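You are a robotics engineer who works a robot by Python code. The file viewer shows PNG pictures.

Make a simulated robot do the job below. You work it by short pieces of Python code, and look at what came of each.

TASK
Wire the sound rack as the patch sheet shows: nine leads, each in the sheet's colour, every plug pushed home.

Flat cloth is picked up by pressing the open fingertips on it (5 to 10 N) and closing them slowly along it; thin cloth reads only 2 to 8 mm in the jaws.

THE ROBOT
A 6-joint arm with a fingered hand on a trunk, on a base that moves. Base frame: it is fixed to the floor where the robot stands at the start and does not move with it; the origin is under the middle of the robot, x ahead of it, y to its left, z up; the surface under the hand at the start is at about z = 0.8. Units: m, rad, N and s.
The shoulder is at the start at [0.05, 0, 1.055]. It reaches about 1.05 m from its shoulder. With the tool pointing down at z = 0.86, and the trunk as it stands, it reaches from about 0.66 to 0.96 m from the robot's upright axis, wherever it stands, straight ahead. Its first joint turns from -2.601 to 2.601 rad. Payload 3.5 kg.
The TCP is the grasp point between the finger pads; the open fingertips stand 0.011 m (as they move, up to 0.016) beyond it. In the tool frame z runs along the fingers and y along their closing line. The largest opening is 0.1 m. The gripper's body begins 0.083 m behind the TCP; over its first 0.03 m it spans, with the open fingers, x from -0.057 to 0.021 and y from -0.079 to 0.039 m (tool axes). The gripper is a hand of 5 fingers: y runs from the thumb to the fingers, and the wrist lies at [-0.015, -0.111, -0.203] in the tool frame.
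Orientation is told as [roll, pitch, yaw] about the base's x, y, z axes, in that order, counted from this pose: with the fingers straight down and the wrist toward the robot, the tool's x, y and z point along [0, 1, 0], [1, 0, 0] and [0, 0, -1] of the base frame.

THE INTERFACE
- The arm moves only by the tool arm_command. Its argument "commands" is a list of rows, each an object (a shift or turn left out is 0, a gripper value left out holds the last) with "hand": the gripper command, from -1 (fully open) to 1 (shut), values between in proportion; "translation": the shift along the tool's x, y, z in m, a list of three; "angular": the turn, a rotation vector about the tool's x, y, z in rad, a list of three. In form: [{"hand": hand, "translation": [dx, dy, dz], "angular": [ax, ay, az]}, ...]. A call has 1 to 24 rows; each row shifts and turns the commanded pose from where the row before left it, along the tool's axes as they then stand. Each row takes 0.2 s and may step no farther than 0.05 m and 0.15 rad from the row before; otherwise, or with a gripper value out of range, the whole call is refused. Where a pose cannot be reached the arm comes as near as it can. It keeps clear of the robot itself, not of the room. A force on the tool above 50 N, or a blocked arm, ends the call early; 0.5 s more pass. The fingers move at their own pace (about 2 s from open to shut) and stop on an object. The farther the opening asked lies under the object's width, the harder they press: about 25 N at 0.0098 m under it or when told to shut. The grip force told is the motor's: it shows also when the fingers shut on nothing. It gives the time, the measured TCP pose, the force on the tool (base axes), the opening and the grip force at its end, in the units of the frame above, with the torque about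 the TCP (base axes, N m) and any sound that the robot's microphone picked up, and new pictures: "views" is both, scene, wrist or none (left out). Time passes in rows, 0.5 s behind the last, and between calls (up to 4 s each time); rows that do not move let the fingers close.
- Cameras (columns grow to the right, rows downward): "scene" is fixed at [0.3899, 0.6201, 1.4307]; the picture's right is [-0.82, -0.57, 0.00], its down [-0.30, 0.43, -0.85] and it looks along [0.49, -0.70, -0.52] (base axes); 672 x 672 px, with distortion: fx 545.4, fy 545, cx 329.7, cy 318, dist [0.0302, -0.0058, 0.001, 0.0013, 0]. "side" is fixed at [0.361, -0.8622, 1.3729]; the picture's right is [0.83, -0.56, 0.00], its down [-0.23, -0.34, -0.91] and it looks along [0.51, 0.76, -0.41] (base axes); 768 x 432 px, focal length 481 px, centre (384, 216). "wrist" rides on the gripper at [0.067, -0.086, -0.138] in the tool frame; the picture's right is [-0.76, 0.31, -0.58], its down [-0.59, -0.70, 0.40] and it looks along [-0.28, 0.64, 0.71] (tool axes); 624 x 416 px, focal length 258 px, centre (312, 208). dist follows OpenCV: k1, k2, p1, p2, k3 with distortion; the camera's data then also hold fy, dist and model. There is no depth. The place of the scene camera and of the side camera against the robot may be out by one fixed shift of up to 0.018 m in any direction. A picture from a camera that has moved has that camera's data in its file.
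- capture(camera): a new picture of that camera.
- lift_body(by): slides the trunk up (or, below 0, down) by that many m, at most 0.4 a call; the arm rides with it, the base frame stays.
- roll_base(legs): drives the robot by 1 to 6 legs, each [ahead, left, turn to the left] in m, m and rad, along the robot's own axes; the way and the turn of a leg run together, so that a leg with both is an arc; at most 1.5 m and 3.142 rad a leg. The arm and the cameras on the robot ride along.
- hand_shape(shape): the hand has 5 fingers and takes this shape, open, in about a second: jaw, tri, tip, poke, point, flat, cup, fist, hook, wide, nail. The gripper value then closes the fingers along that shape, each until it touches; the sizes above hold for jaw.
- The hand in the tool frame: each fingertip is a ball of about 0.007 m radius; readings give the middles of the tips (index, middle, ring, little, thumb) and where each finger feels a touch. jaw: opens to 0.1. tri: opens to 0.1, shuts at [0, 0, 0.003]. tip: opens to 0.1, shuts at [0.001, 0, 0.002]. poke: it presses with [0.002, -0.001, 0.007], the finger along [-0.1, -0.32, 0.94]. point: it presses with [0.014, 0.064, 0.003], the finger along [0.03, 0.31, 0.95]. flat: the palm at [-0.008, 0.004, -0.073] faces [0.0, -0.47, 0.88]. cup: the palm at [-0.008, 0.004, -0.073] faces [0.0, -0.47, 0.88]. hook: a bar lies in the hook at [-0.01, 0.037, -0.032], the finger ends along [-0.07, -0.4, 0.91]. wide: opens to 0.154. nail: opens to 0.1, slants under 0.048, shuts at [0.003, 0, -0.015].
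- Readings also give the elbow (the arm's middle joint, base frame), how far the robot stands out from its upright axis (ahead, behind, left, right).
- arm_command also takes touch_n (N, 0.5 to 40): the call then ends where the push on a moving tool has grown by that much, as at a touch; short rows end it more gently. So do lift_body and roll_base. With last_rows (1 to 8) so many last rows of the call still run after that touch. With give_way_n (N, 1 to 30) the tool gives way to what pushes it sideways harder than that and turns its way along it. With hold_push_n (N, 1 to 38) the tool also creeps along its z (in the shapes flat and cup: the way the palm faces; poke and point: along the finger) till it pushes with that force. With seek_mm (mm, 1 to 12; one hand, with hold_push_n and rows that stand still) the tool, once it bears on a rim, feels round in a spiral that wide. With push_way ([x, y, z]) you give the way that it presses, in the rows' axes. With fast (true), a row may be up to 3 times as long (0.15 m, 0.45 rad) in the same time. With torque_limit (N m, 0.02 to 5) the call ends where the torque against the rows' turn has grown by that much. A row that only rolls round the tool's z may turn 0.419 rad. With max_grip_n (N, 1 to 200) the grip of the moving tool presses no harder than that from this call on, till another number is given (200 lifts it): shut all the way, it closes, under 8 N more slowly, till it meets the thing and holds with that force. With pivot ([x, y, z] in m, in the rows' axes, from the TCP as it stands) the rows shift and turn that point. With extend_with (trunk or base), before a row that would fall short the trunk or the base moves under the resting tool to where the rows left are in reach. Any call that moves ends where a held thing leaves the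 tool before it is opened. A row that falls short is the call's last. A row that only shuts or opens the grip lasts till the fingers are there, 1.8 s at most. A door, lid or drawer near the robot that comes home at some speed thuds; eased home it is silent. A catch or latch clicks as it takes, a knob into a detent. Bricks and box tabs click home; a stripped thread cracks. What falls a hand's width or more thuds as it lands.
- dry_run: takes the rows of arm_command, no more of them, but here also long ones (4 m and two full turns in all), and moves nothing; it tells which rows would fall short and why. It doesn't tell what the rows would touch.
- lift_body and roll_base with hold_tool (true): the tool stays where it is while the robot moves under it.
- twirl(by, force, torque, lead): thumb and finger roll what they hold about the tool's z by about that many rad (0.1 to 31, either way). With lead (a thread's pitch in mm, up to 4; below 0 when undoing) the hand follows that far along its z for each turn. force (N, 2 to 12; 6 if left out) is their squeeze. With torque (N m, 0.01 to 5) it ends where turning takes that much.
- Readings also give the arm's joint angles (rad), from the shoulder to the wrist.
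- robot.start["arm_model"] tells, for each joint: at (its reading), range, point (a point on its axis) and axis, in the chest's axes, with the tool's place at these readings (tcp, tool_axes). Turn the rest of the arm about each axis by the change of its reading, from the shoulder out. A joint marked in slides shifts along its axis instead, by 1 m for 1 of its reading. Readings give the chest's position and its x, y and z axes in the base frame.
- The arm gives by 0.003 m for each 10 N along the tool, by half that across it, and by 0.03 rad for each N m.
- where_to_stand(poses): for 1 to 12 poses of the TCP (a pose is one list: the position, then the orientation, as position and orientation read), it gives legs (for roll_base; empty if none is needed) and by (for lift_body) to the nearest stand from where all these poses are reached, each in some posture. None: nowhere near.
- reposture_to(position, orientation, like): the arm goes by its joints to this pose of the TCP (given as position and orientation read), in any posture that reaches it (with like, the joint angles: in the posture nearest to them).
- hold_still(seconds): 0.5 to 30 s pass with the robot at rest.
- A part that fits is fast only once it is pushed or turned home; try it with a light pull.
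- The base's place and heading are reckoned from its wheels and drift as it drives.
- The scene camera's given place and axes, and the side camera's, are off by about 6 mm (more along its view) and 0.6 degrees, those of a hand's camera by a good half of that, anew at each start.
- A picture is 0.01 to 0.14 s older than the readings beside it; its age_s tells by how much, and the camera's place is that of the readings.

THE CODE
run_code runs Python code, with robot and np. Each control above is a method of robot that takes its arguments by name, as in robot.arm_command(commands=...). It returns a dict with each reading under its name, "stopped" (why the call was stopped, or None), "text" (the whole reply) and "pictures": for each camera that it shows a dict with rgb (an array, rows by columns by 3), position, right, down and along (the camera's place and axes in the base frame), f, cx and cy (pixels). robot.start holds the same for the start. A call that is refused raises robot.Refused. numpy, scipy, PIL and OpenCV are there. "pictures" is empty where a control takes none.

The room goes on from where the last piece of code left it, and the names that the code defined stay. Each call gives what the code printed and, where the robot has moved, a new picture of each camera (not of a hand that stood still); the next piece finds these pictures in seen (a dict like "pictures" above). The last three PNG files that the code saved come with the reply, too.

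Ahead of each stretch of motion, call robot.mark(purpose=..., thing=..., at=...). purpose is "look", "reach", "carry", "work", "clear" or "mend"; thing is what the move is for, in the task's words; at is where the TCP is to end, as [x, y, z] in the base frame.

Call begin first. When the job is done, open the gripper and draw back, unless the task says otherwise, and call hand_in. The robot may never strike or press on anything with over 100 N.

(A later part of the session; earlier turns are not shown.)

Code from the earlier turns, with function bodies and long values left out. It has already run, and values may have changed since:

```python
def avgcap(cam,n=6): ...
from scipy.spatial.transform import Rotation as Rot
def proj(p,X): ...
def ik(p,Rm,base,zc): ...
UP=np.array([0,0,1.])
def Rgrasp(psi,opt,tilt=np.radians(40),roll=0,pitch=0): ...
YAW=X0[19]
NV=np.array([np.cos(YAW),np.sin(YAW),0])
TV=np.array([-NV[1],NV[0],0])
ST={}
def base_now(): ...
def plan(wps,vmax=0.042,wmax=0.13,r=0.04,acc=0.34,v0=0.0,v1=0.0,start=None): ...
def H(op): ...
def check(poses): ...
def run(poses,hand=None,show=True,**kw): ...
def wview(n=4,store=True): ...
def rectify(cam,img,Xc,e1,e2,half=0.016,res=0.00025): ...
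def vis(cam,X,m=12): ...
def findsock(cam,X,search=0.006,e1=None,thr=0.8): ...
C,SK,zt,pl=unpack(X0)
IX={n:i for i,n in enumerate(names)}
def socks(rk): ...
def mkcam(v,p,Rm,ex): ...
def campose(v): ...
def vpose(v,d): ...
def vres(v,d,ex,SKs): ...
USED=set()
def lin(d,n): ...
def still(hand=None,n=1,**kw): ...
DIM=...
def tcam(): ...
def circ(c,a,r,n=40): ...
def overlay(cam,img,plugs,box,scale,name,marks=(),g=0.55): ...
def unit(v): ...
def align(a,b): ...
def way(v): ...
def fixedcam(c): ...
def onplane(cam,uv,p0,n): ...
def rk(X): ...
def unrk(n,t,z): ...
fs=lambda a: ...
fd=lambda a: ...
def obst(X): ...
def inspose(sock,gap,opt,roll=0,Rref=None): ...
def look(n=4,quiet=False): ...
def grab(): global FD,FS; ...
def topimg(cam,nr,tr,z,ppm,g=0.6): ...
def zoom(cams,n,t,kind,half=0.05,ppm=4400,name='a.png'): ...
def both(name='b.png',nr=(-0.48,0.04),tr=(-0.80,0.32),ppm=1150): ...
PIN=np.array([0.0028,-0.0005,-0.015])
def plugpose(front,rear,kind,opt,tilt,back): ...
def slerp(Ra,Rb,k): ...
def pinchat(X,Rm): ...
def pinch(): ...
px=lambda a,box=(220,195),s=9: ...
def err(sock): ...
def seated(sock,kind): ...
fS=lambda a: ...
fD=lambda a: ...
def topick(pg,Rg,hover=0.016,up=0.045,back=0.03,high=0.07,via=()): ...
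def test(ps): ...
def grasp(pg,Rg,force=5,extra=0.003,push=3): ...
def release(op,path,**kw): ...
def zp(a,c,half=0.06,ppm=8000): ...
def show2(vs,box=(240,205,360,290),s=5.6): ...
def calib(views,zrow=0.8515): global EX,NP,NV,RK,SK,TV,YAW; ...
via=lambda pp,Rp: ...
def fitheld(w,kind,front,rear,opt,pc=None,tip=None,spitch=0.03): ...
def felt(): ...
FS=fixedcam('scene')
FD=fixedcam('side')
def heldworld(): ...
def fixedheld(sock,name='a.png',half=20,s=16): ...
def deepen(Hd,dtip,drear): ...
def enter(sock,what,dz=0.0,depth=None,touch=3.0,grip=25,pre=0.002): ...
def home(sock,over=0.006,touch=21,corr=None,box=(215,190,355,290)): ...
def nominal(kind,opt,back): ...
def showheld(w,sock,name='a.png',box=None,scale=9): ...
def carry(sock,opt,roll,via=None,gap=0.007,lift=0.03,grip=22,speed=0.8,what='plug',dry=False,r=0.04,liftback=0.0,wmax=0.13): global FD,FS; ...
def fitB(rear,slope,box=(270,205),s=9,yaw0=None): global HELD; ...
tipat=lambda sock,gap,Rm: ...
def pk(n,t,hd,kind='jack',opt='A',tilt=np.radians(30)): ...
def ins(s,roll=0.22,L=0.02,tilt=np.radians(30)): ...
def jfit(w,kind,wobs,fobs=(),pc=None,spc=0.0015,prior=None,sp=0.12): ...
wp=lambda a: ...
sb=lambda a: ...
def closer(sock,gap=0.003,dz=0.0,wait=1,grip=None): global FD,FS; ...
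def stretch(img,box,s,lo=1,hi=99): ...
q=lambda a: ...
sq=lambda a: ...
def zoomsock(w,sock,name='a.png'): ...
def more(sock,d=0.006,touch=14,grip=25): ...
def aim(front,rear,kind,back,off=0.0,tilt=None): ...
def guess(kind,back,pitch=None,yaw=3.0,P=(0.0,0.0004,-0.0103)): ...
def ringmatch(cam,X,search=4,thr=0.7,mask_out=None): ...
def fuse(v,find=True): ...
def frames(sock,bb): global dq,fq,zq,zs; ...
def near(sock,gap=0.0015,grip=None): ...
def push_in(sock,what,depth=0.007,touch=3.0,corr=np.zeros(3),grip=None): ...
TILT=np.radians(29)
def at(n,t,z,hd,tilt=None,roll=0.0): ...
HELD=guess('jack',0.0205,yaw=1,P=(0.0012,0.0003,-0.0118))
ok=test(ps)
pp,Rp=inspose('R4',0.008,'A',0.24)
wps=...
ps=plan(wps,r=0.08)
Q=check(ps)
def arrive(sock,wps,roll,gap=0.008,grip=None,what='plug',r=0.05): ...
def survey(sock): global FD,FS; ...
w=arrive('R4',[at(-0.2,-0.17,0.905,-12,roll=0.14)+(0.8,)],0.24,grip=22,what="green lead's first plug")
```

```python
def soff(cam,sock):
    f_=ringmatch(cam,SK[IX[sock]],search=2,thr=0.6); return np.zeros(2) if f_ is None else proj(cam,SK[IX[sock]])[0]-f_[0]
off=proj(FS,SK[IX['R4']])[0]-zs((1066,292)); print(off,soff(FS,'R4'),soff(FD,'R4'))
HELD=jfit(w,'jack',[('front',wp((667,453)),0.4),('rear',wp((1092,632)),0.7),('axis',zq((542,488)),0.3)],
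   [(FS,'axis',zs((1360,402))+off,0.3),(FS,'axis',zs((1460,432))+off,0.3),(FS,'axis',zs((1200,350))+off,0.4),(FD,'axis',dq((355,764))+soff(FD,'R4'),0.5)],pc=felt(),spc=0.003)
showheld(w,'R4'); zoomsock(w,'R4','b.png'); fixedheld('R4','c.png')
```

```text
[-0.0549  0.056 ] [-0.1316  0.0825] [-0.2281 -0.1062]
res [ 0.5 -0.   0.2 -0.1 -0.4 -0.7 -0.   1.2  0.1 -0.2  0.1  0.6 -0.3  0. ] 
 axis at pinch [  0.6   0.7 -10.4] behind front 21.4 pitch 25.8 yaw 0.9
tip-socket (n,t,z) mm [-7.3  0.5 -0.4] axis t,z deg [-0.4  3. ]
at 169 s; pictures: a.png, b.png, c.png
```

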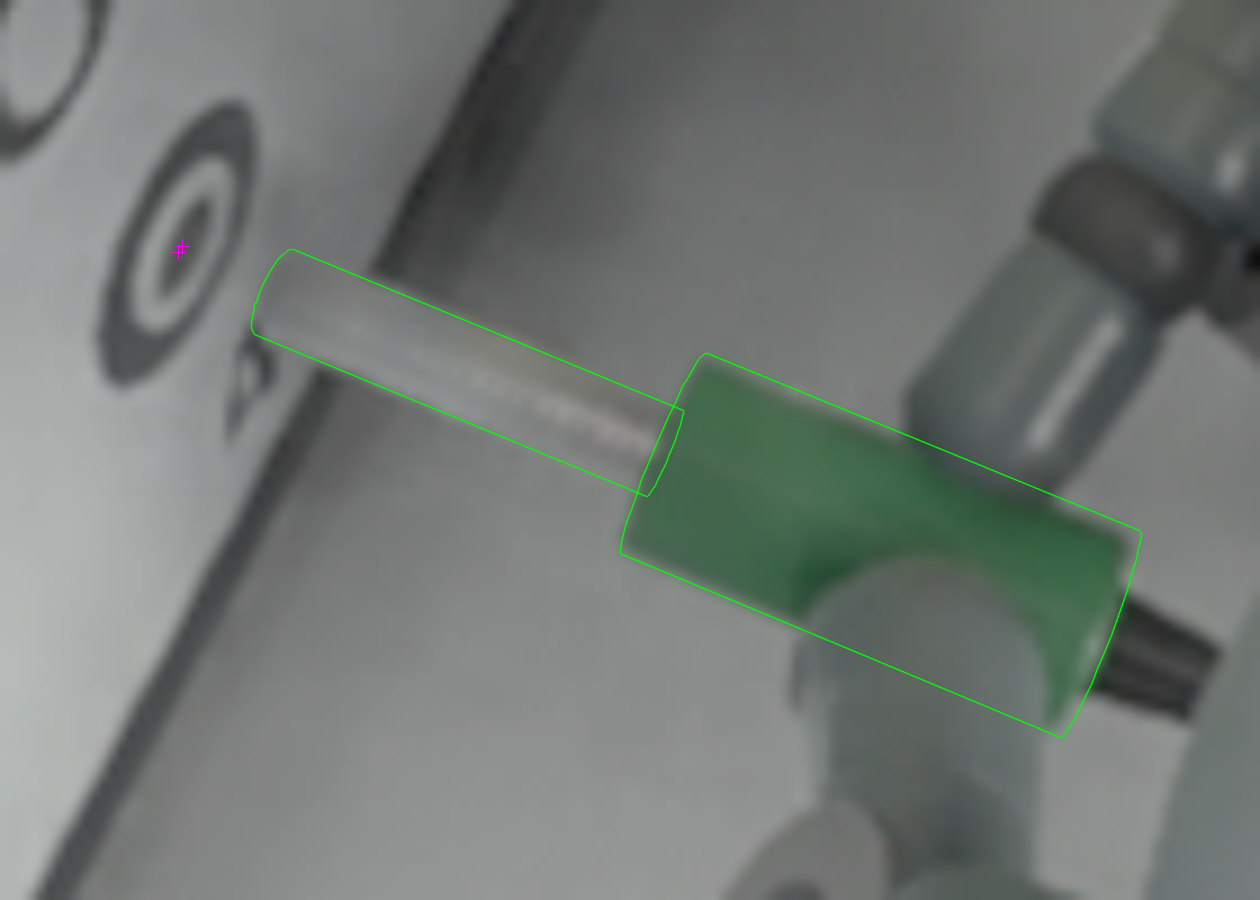

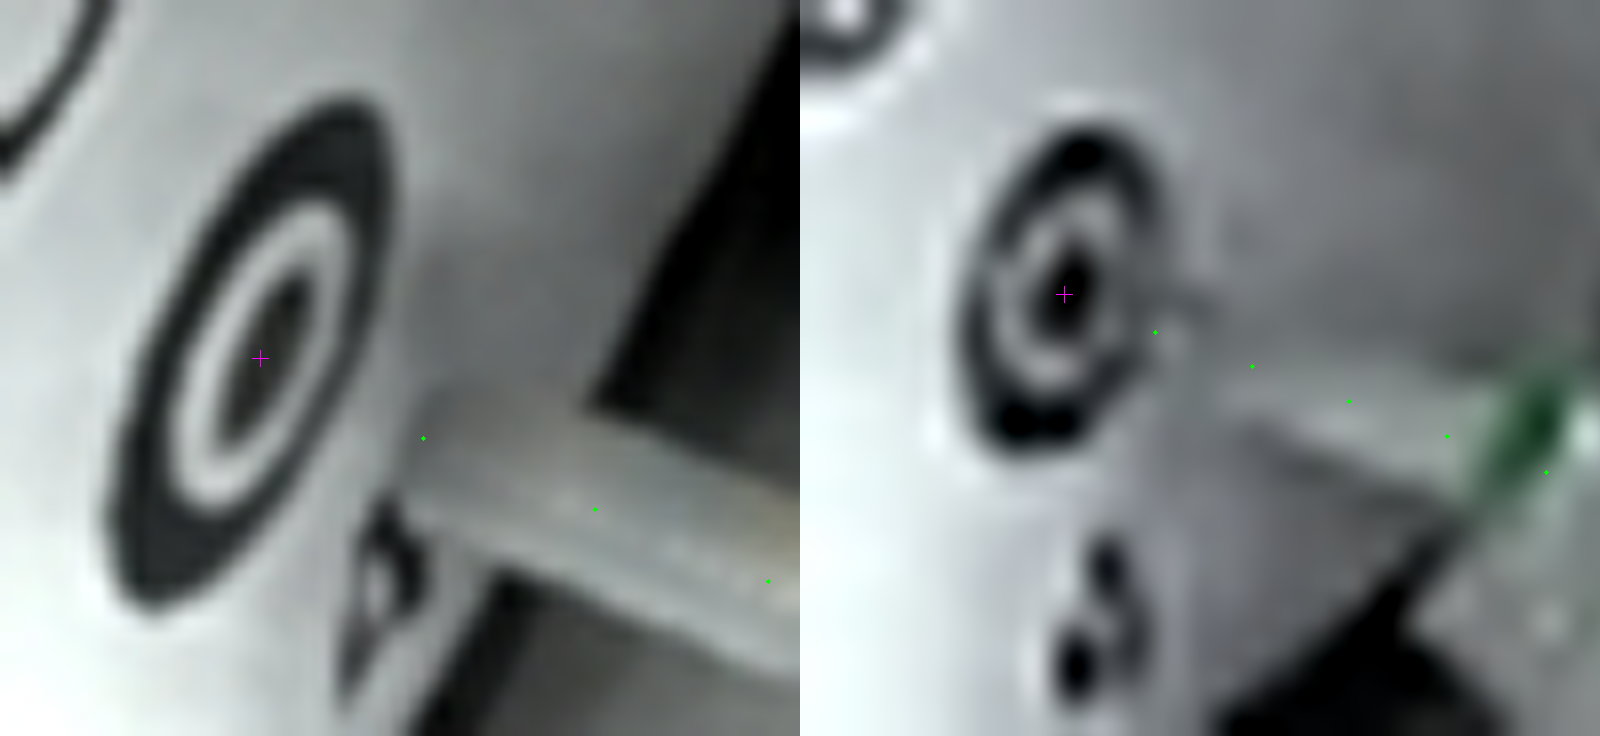

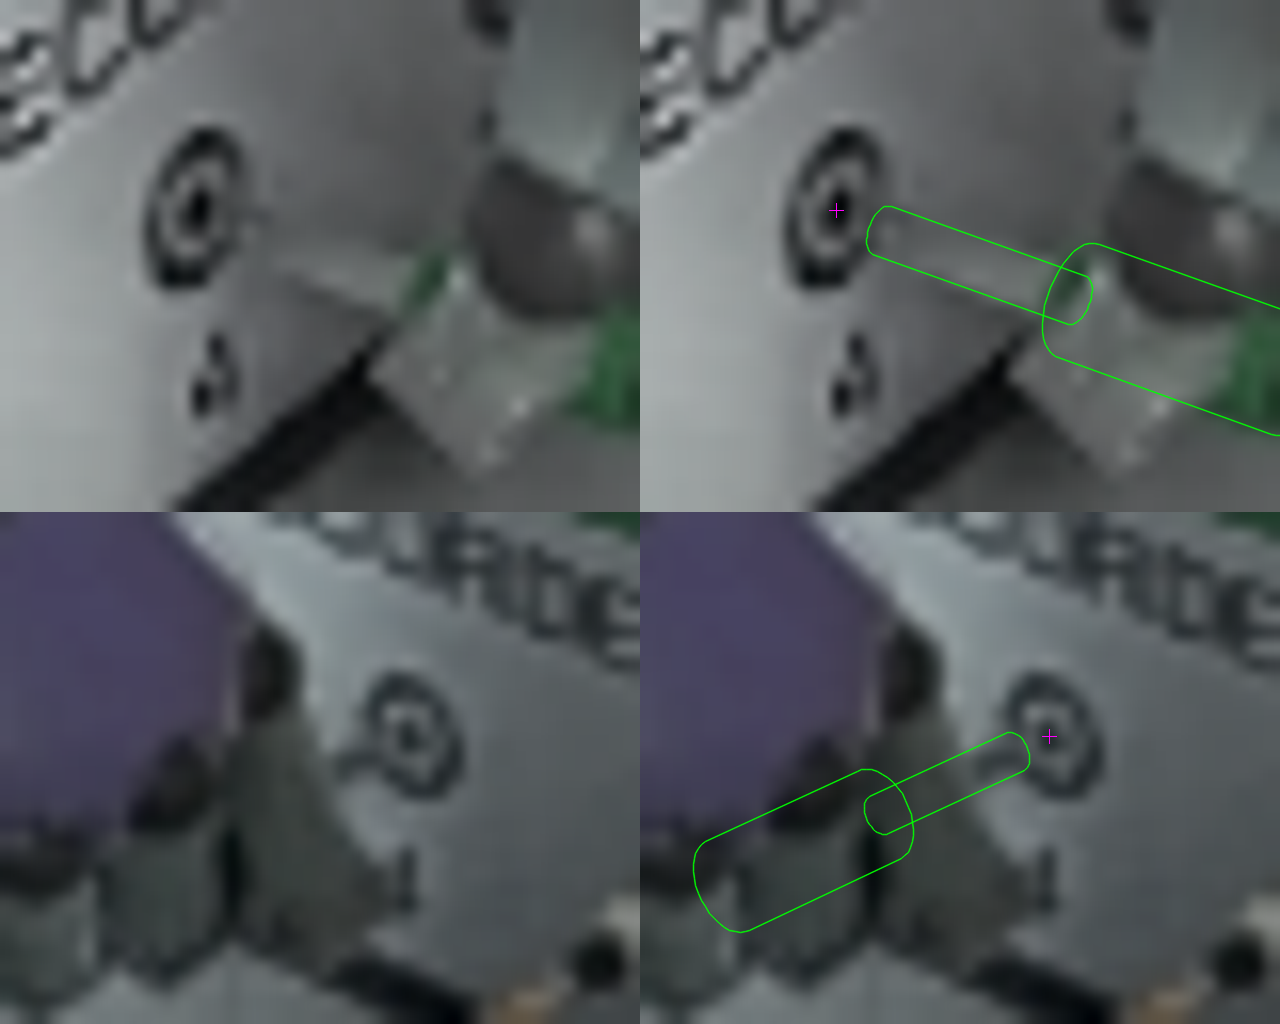

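```python
def go_in(sock,what,depth,touch=3.0,grip=None,frac=1.0,droll=0.0,pre=0.002,d=(0,0)):
    D=DIM[HELD['kind']]; Ra=inspose(sock,pre,None,Rref=ST['R'])[1]; Rp=Rot.from_rotvec(NV*droll).as_matrix()@slerp(ST['R'],Ra,frac)
    tip0=ST['p']+ST['R']@HELD['tip']; S=SK[IX[sock]]+d[0]*TV+d[1]*UP; e=tip0-S; dn=e@NV; lat=e-dn*NV; ps=[]
    if dn<-pre-0.001:
        for k in (0.35,0.7,1.0):
            kk=min(1,k*1.5); R_=slerp(ST['R'],Rp,kk); ps.append((S+lat*(1-kk)+NV*(dn+(-pre-dn)*k)-R_@HELD['tip'],R_))
        s=-pre
    else:
        ps.append((S+NV*dn-Rp@HELD['tip'],Rp)); s=dn
    while s<depth-1e-6:
        s=min(depth,s+(0.0025 if s<0.005 else 0.0048)); ps.append((S+NV*s-Rp@HELD['tip'],Rp))
    check(ps+[(S+NV*(D['pin']+0.004)-Rp@HELD['tip'],Rp)])
    robot.mark(purpose="work",thing=what,at=[float(x) for x in S+NV*D['pin']-Rp@HELD['tip']])
    kw={} if grip is None else {'max_grip_n':grip}
    r=run(ps,1.0,touch_n=touch,**kw); w=look(4); e=err(sock); print('entered',(e*1000).round(1)); showheld(w,sock); return w,e,r
R_=Rot.from_rotvec(NV*0.04).as_matrix()@slerp(ST['R'],inspose('R4',0,None,Rref=ST['R'])[1],0.6); check([(SK[IX['R4']]+NV*0.0335-R_@HELD['tip'],R_)])
w,e,r=go_in('R4',"green lead into RECORDER 4",0.022,touch=4.0,grip=25,frac=0.6,droll=0.04)
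if e[0]>0.006:
    w,r=home('R4',over=0.008,touch=20); print(USED)
```

```text
1 rows; clear {'rack': (0.011, 'cam'), 'sheet': (0.011, 'cam'), 'table': (0.044, 'ringp')} slide 0.198..0.198 q5 -1.09..-1.09 |q4| 0.49 |q6| 2.05 dq 0.00
11 rows; clear {'rack': (0.011, 'cam'), 'sheet': (0.011, 'cam'), 'table': (0.043, 'ringp')} slide 0.158..0.198 q5 -1.09..-1.07 |q4| 0.52 |q6| 2.09 dq 0.03
time: 171.2 | position: [1.0339, -0.0401, 0.8417] | orientation: [0.482, 0.282, -1.427] | contact_force: [1.6, 0.6, 0.8] | wrist_torque: [0.05, -0.01, 0.04] | opening: 0.0038 | finger_force: 24.9 | fingertips: [[0.005, 0.0104, -0.0144], [-0.008, -0.0152, -0.049], [-0.0226, -0.0193, -0.0551], [-0.0321, -0.0168, -0.0622], [0.0036, -0.0111, -0.0153]] | touch: [[0.0025, 0.0071, -0.0124], -, -, -, [0.0033, -0.0066, -0.0098]] | joint angles: [-0.253, 1.393, 0.0, 0.171, -0.492, -1.077, 2.066] | joints allow a turn about the tool's z of: [1.396, -1.222] | stopped in row 9: the force on the tool changed by as much as was asked; the commanded pose now lies on the row's line, as far along as the tool got
   off target mm [-12.1  -0.8   0.1] rad [ 0.002 -0.006  0.004]
look: socks ['R3', 'R_OUT'] d [-0.2  0.4 -0.2 -0.1  1.3 -1.5] res [0.06 0.06]
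entered [9.7 1.1 0.1]
tip-socket (n,t,z) mm [9.7 1.1 0.1] axis t,z deg [-0.1  1.5]
time: 172.9 | position: [1.0539, -0.0387, 0.8435] | orientation: [0.482, 0.282, -1.432] | contact_force: [-15.0, -1.3, 4.0] | wrist_torque: [0.0, -0.11, -0.08] | opening: 0.0043 | finger_force: 25.1 | fingertips: [[0.005, 0.0104, -0.0144], [-0.008, -0.0152, -0.049], [-0.0226, -0.0193, -0.0551], [-0.0321, -0.0168, -0.0622], [0.001, -0.0109, -0.0147]] | touch: [[0.0017, 0.0075, -0.0107], -, -, -, [0.0013, -0.0063, -0.01]] | joint angles: [-0.248, 1.4, 0.0, 0.194, -0.49, -1.086, 2.061] | joints allow a turn about the tool's z of: [1.396, -1.222] | heard: snap
   off target mm [-7.4 -2.4  1.8] rad [ 0.    -0.001 -0.004]
look: socks ['R3', 'R_OUT'] d [ 1.5  0.5 -0.4 -0.2  1.5 -1.7] res [0.05 0.03]
tip-socket [31.3 -0.2  1.7]
{'R2', 'R4', 'R_DC', 'R_TC', 'TC_TC', 'P12'}
at 173 s; pictures: scene, wrist, side, a.png
```

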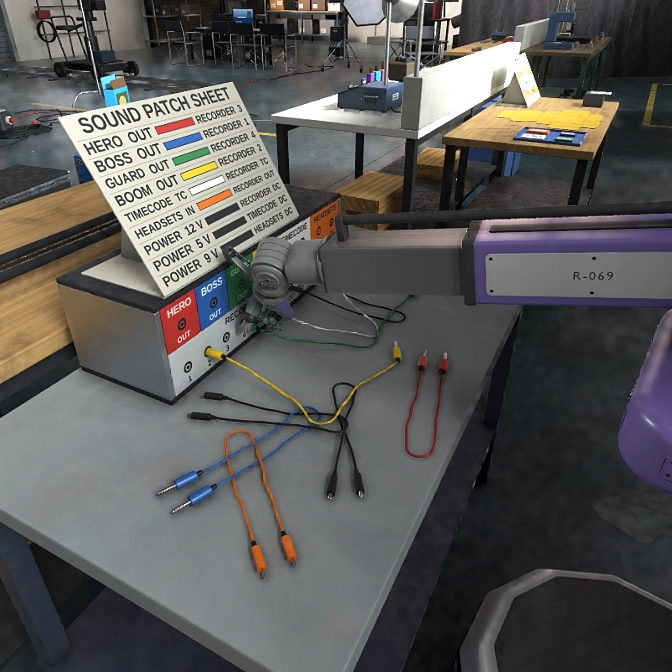

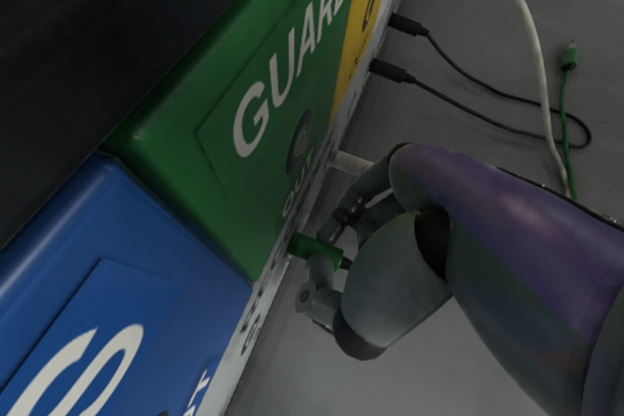

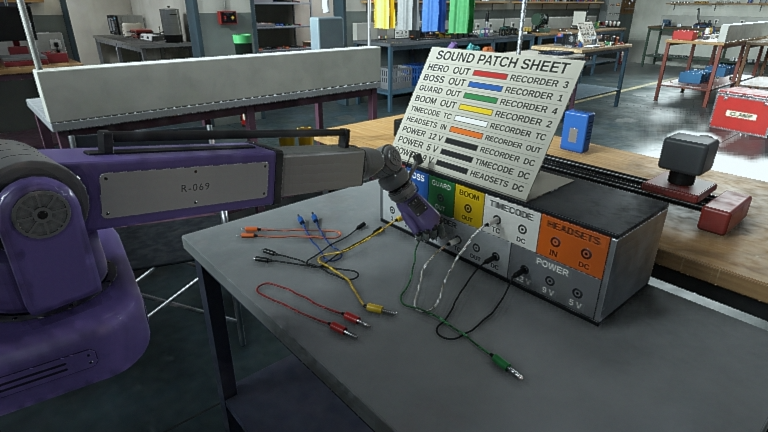

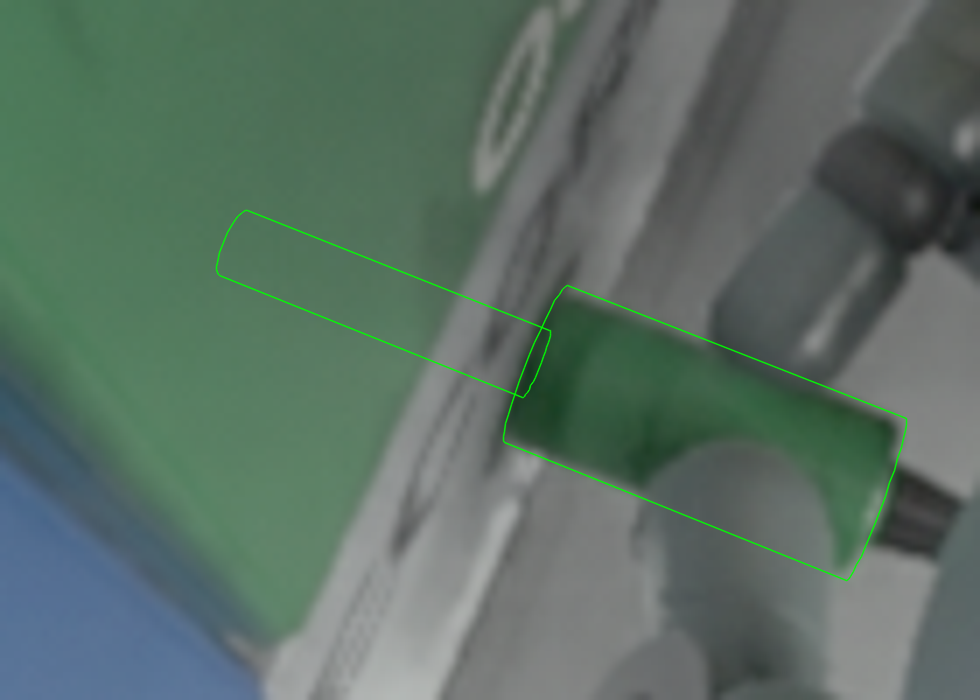

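```python
FD['rgb']=avgcap('side',8)['rgb']; FS['rgb']=avgcap('scene',4)['rgb']; w=look(6,True)
c_=(-0.245,-0.54); zoom([FD,w['cam']|{'rgb':w['rgb']}],*c_,'jack',0.06,6000); both()
base,zc=base_now()
for tl in (15,22,29):
    print(tl,' '.join('%d: %.2f/%.2f/%.2f'%(hd,*ik(*pk(-0.245,-0.53,hd,tilt=np.radians(tl)),base,zc)[[3,5,6]]) for hd in (-85,-90,-95,-100,-105,-110,-120,-140,180)))
```

```text
15 -85: 0.24/-1.82/2.74 -90: 0.25/-1.85/2.81 -95: 0.26/-1.89/2.88 -100: 0.27/-1.92/2.95 -105: 0.27/-1.95/3.03 -110: 0.28/-1.97/3.10 -120: 0.29/-2.01/-3.03 -140: 0.31/-2.04/-2.71 180: 0.30/-1.92/-2.10
22 -85: 0.23/-1.78/2.83 -90: 0.24/-1.83/2.89 -95: 0.25/-1.87/2.96 -100: 0.26/-1.90/3.03 -105: 0.27/-1.94/3.10 -110: 0.28/-1.97/-3.12 -120: 0.29/-2.02/-2.97 -140: 0.31/-2.08/-2.65 180: 0.32/-2.00/-2.03
29 -85: 0.23/-1.75/2.91 -90: 0.24/-1.80/2.97 -95: 0.25/-1.85/3.04 -100: 0.26/-1.89/3.10 -105: 0.27/-1.94/-3.12 -110: 0.28/-1.97/-3.05 -120: 0.30/-2.04/-2.91 -140: 0.32/-2.12/-2.60 180: 0.33/-2.07/-1.97
at 173 s; pictures: a.png, b.png
```

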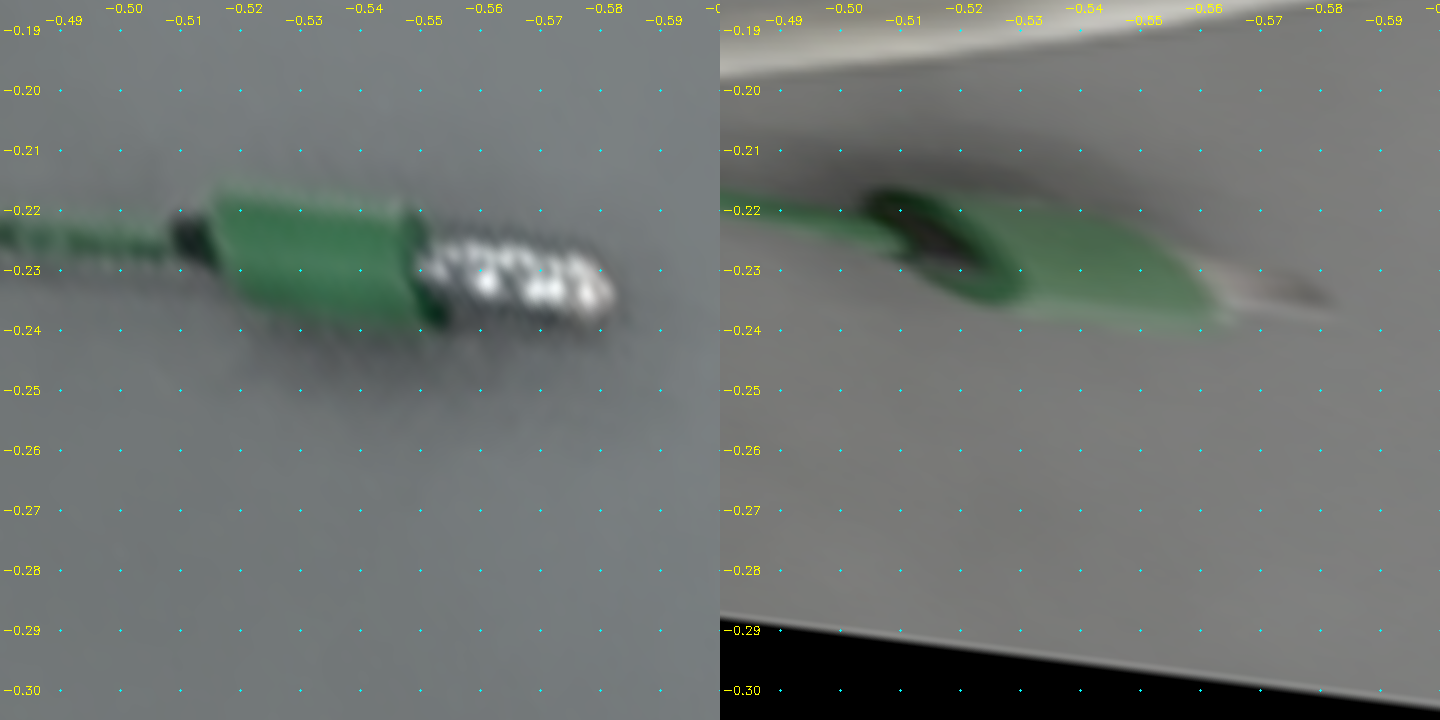

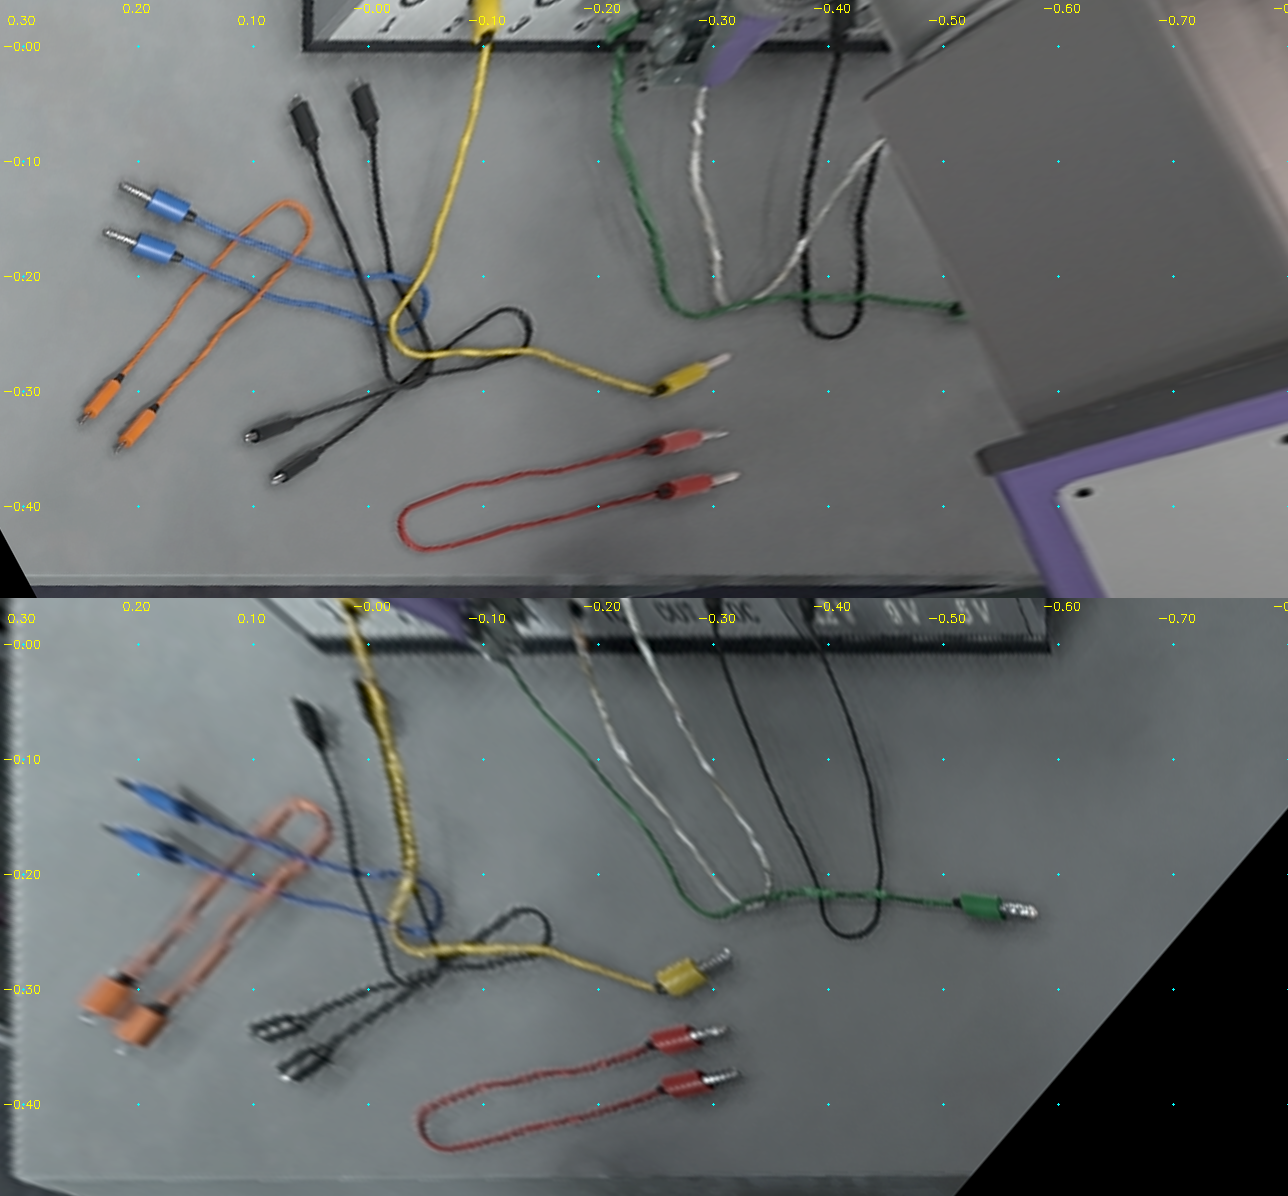

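```python
obst0=obst
def obst(X):
    d=obst0(X); n,t,z=rk(X); best=9
    for s in USED:
        if s==SKIP: continue
        q=rk(SK[IX[s]]); best=min(best,np.linalg.norm([max(-0.045-n,0),t-q[1],z-q[2]])-0.007)
    d['plugs']=best; return d
SKIP='R4'
TILT=np.radians(23)
pg,Rg=aim((-0.2295,-0.550),(-0.226,-0.518),'jack',0.021,off=3); check([(pg,Rg)])
path=topick(pg,Rg,hover=0.018,up=0.045,back=0.05,high=0.07,via=[at(-0.2,-0.3,0.935,-35)])
Q=check(path((ST['p'],ST['R']))+[(pg,Rg)])
if abs(Q[:,5]).max()<2 and abs(Q[:,6]).max()<3 and Q[:,3].min()>0.004:
    robot.mark(purpose="reach",thing="green lead's second plug",at=[float(x) for x in pg])
    r=release(0.024,path); w=look(6); print(rk(pinch())); SKIP=None
    c_=(-0.23,-0.54); zoom([w['cam']|{'rgb':w['rgb']}],*c_,'jack',0.06,8000)
```

```text
1 rows; clear {'rack': (0.052, 'wrist'), 'sheet': (0.068, 'wrist'), 'table': (0.001, 'thumbip'), 'plugs': (0.064, 'wrist')} slide 0.265..0.265 q5 -1.86..-1.86 |q4| 0.53 |q6| 2.95 dq 0.00
21 rows; clear {'rack': (0.023, 'thumbip'), 'sheet': (0.024, 'cam'), 'table': (0.001, 'thumbip'), 'plugs': (0.014, 'idxpip')} slide 0.103..0.265 q5 -1.94..-1.09 |q4| 0.73 |q6| 2.95 dq 0.09
20 rows; clear {'rack': (0.023, 'thumbip'), 'sheet': (0.024, 'cam'), 'table': (0.019, 'thumbip'), 'plugs': (0.014, 'idxpip')} slide 0.103..0.260 q5 -1.94..-1.09 |q4| 0.73 |q6| 2.94 dq 0.09
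time: 179.3 | position: [0.8905, -0.4308, 0.812] | orientation: [0.406, 0.002, -3.073] | contact_force: [-0.8, -0.2, 0.2] | wrist_torque: [0.04, 0.0, 0.0] | opening: 0.0245 | finger_force: 0.0 | fingertips: [[0.0027, 0.0204, -0.0141], [-0.008, -0.0126, -0.0335], [-0.0235, -0.0168, -0.0414], [-0.032, -0.0159, -0.0492], [0.0034, -0.0206, -0.015]] | joint angles: [0.241, 1.351, 0.0, 0.258, -0.532, -1.88, 2.943] | joints allow a turn about the tool's z of: [0.0, -2.793]
   off target mm [1.8 1.  0.4]
look: socks [] d [-0.1  0.5  0.3  1.3  0.9 -2.2] res []
[-0.2254 -0.5277  0.8272]
at 179 s; pictures: scene, wrist, side, a.png
```

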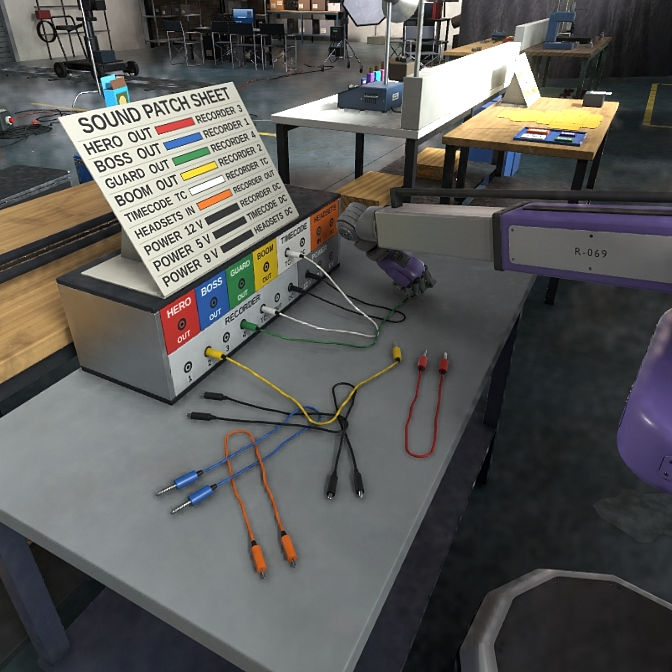

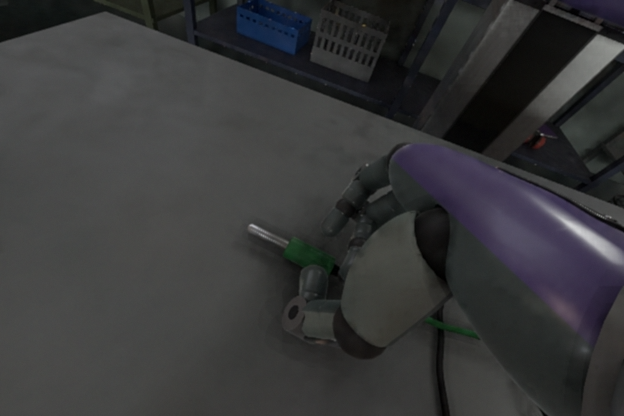

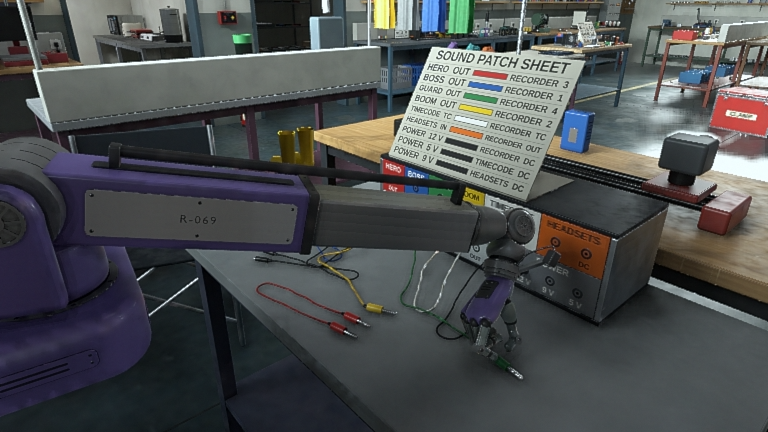

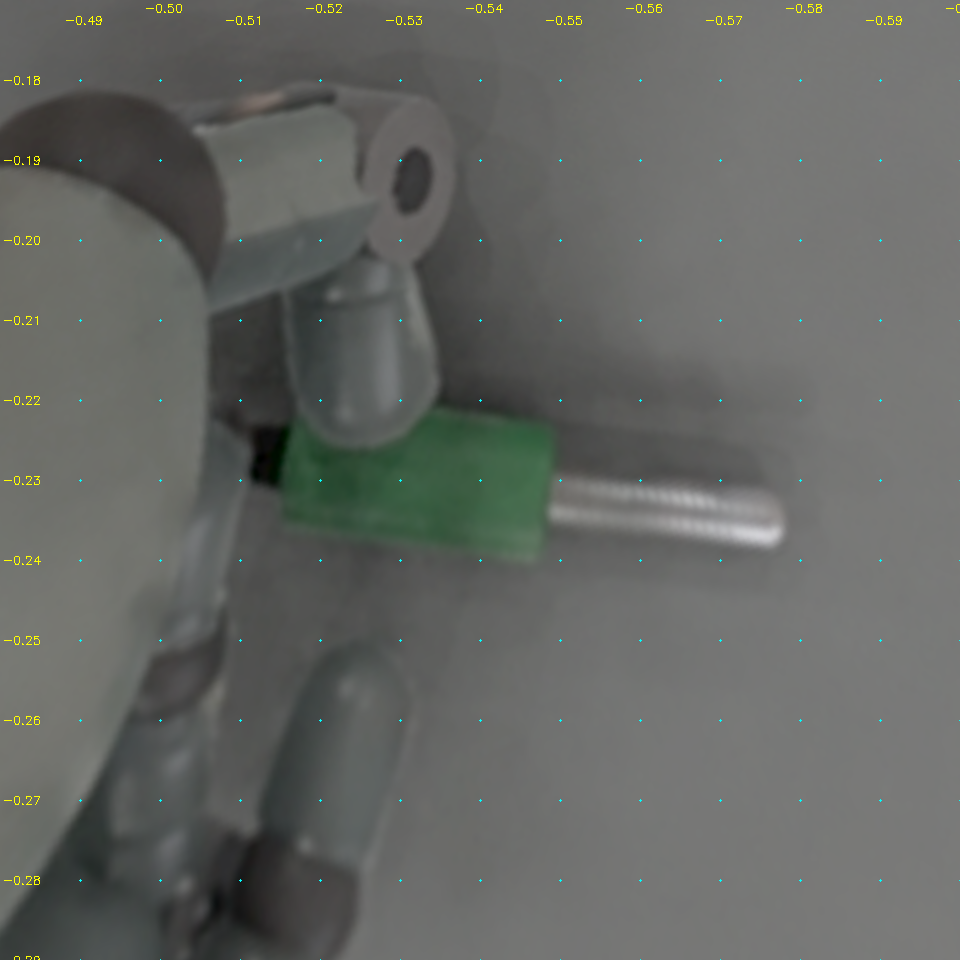

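```python
pg,Rg=aim(zp((548,495),c_),zp((288,467),c_),'jack',0.021,off=3); check([(pg,Rg)])
w0,w1=grasp(pg,Rg)
HELD=nominal('jack','A',0.021); show2((w0,w1),box=(230,205,350,290)); print(ST['touch'],ST['opening'])
```

```text
1 rows; clear {'rack': (0.054, 'wrist'), 'sheet': (0.069, 'wrist'), 'table': (0.001, 'thumbip'), 'plugs': (0.064, 'wrist')} slide 0.258..0.258 q5 -1.86..-1.86 |q4| 0.53 |q6| 2.95 dq 0.00
down: [0.8845, -0.4328, 0.794] [0.1, 0.0, 0.1] [[-0.0022, 0.018, -0.0072], None, None, None, None] stopped in row 6: the force on
pinch [-0.2315 -0.5289  0.809 ]
time: 183.0 | position: [0.8835, -0.4305, 0.7939] | orientation: [0.398, -0.004, -3.075] | contact_force: [1.1, 0.0, 4.5] | mean force: [1.72, -0.44, 4.01] | wrist_torque: [0.01, 0.03, 0.05] | opening: 0.0097 | finger_force: 5.0 | fingertips: [[0.0044, 0.0122, -0.0151], [-0.009, -0.0164, -0.0445], [-0.0227, -0.0191, -0.0512], [-0.0315, -0.0182, -0.0593], [0.0029, -0.0131, -0.0163]] | touch: [[0.0039, 0.0063, -0.0148], -, -, -, [0.0031, -0.0081, -0.0151]] | joint angles: [0.244, 1.326, 0.0, 0.258, -0.525, -1.861, 2.946] | joints allow a turn about the tool's z of: [0.0, -2.618]
pinch [-0.2311 -0.5271  0.8087]
[[0.0039, 0.0063, -0.0148], None, None, None, [0.0031, -0.0081, -0.0151]] 0.0097
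at 183 s; pictures: scene, wrist, side, a.png
```

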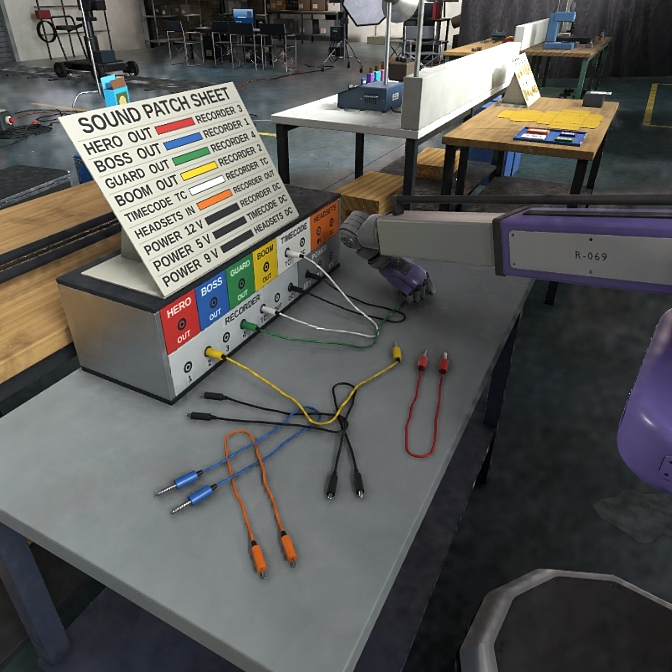

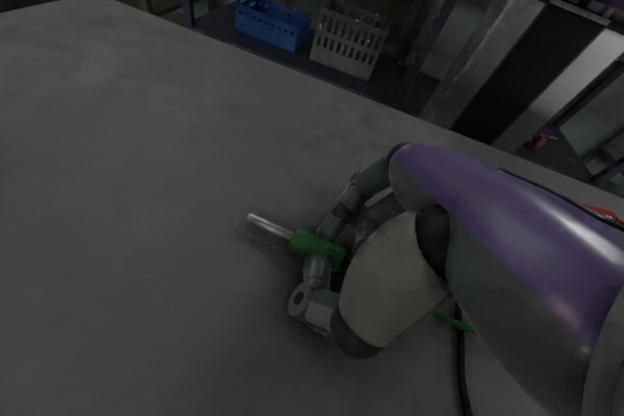

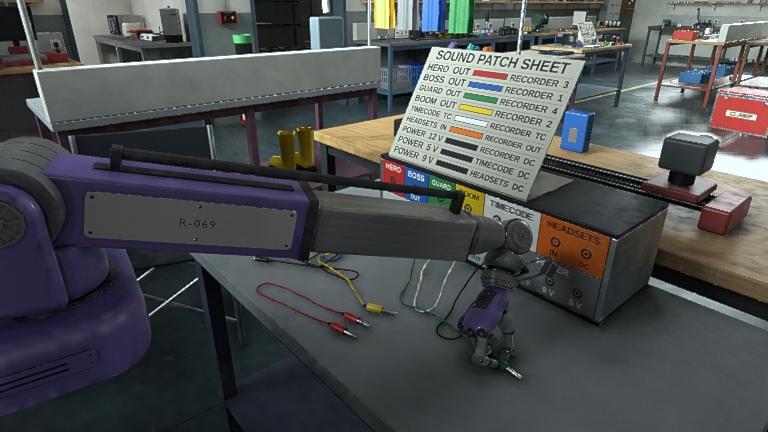

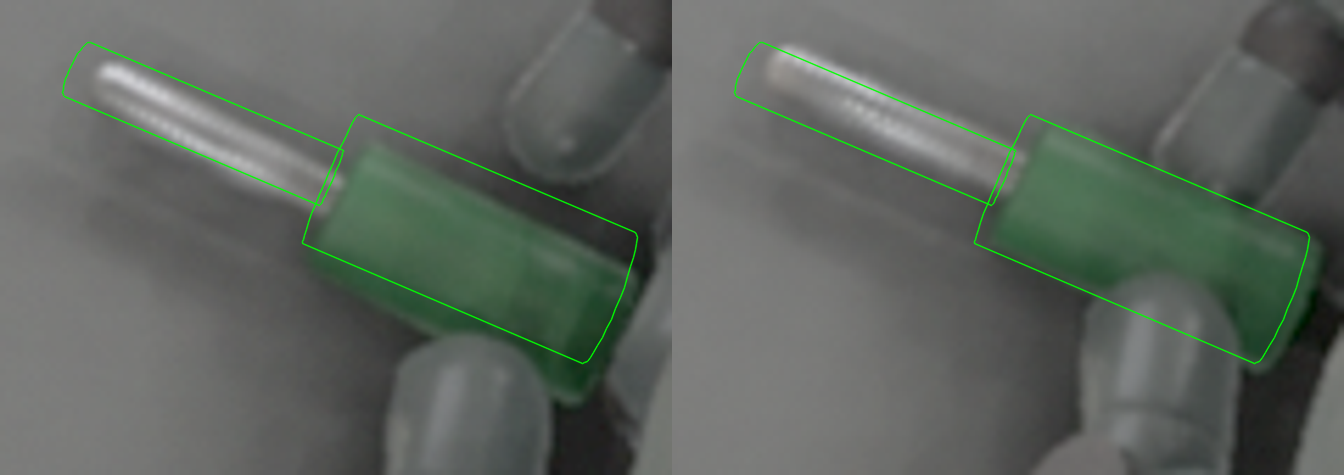

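```python
HELD=guess('jack',0.020,pitch=21.5,yaw=2,P=(0.0008,0.0005,-0.0108))
w=arrive('GUARD',[(ST['p']+0.04*UP,ST['R'],0.35),at(-0.255,-0.46,0.93,-70)+(0.8,),at(-0.24,-0.29,0.975,-35)+(0.8,),at(-0.15,-0.185,0.955,-5,roll=0.08)+(0.8,)],0.10,grip=22,what="green lead's second plug",r=0.07)
```

```text
26 rows; clear {'rack': (0.011, 'idxdip'), 'sheet': (0.021, 'idxk'), 'table': (0.011, 'thumbip'), 'plugs': (0.068, 'wrist')} slide 0.061..0.255 q5 -1.91..-1.30 |q4| 0.73 |q6| 2.94 dq 0.08
time: 189.3 | position: [1.0178, -0.0546, 0.9267] | orientation: [0.379, 0.1, -1.418] | contact_force: [-0.1, 0.0, 0.1] | mean force: [0.03, 0.04, -0.4] | wrist_torque: [-0.02, -0.01, -0.03] | opening: 0.0056 | finger_force: 21.9 | fingertips: [[0.0038, 0.0097, -0.015], [-0.0074, -0.0148, -0.0483], [-0.0234, -0.0188, -0.055], [-0.0319, -0.0167, -0.0625], [0.0032, -0.0126, -0.0154]] | touch: [[0.004, 0.0068, -0.0137], -, -, -, [0.003, -0.0074, -0.0123]] | joint angles: [-0.284, 1.518, 0.0, 0.166, -0.618, -1.299, 1.946] | joints allow a turn about the tool's z of: [1.396, -1.222]
   off target mm [ 0.  -2.4 -2.6] rad [-0.    -0.    -0.002]
look: socks ['BOSS', 'BOOM', 'TC_DC', 'HS_IN', 'R3', 'R_OUT', 'P5'] d [ 1.4  0.   0.2 -1.3  0.3 -1.6] res [0.2  0.05 0.15 0.1  0.61 0.24 0.4 ]
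tip-socket (n,t,z) mm [-6.9 -2.7 -2.4] axis t,z deg [-0.2 -0. ]
at 189 s; pictures: scene, wrist, side, a.png, b.png, c.png
```

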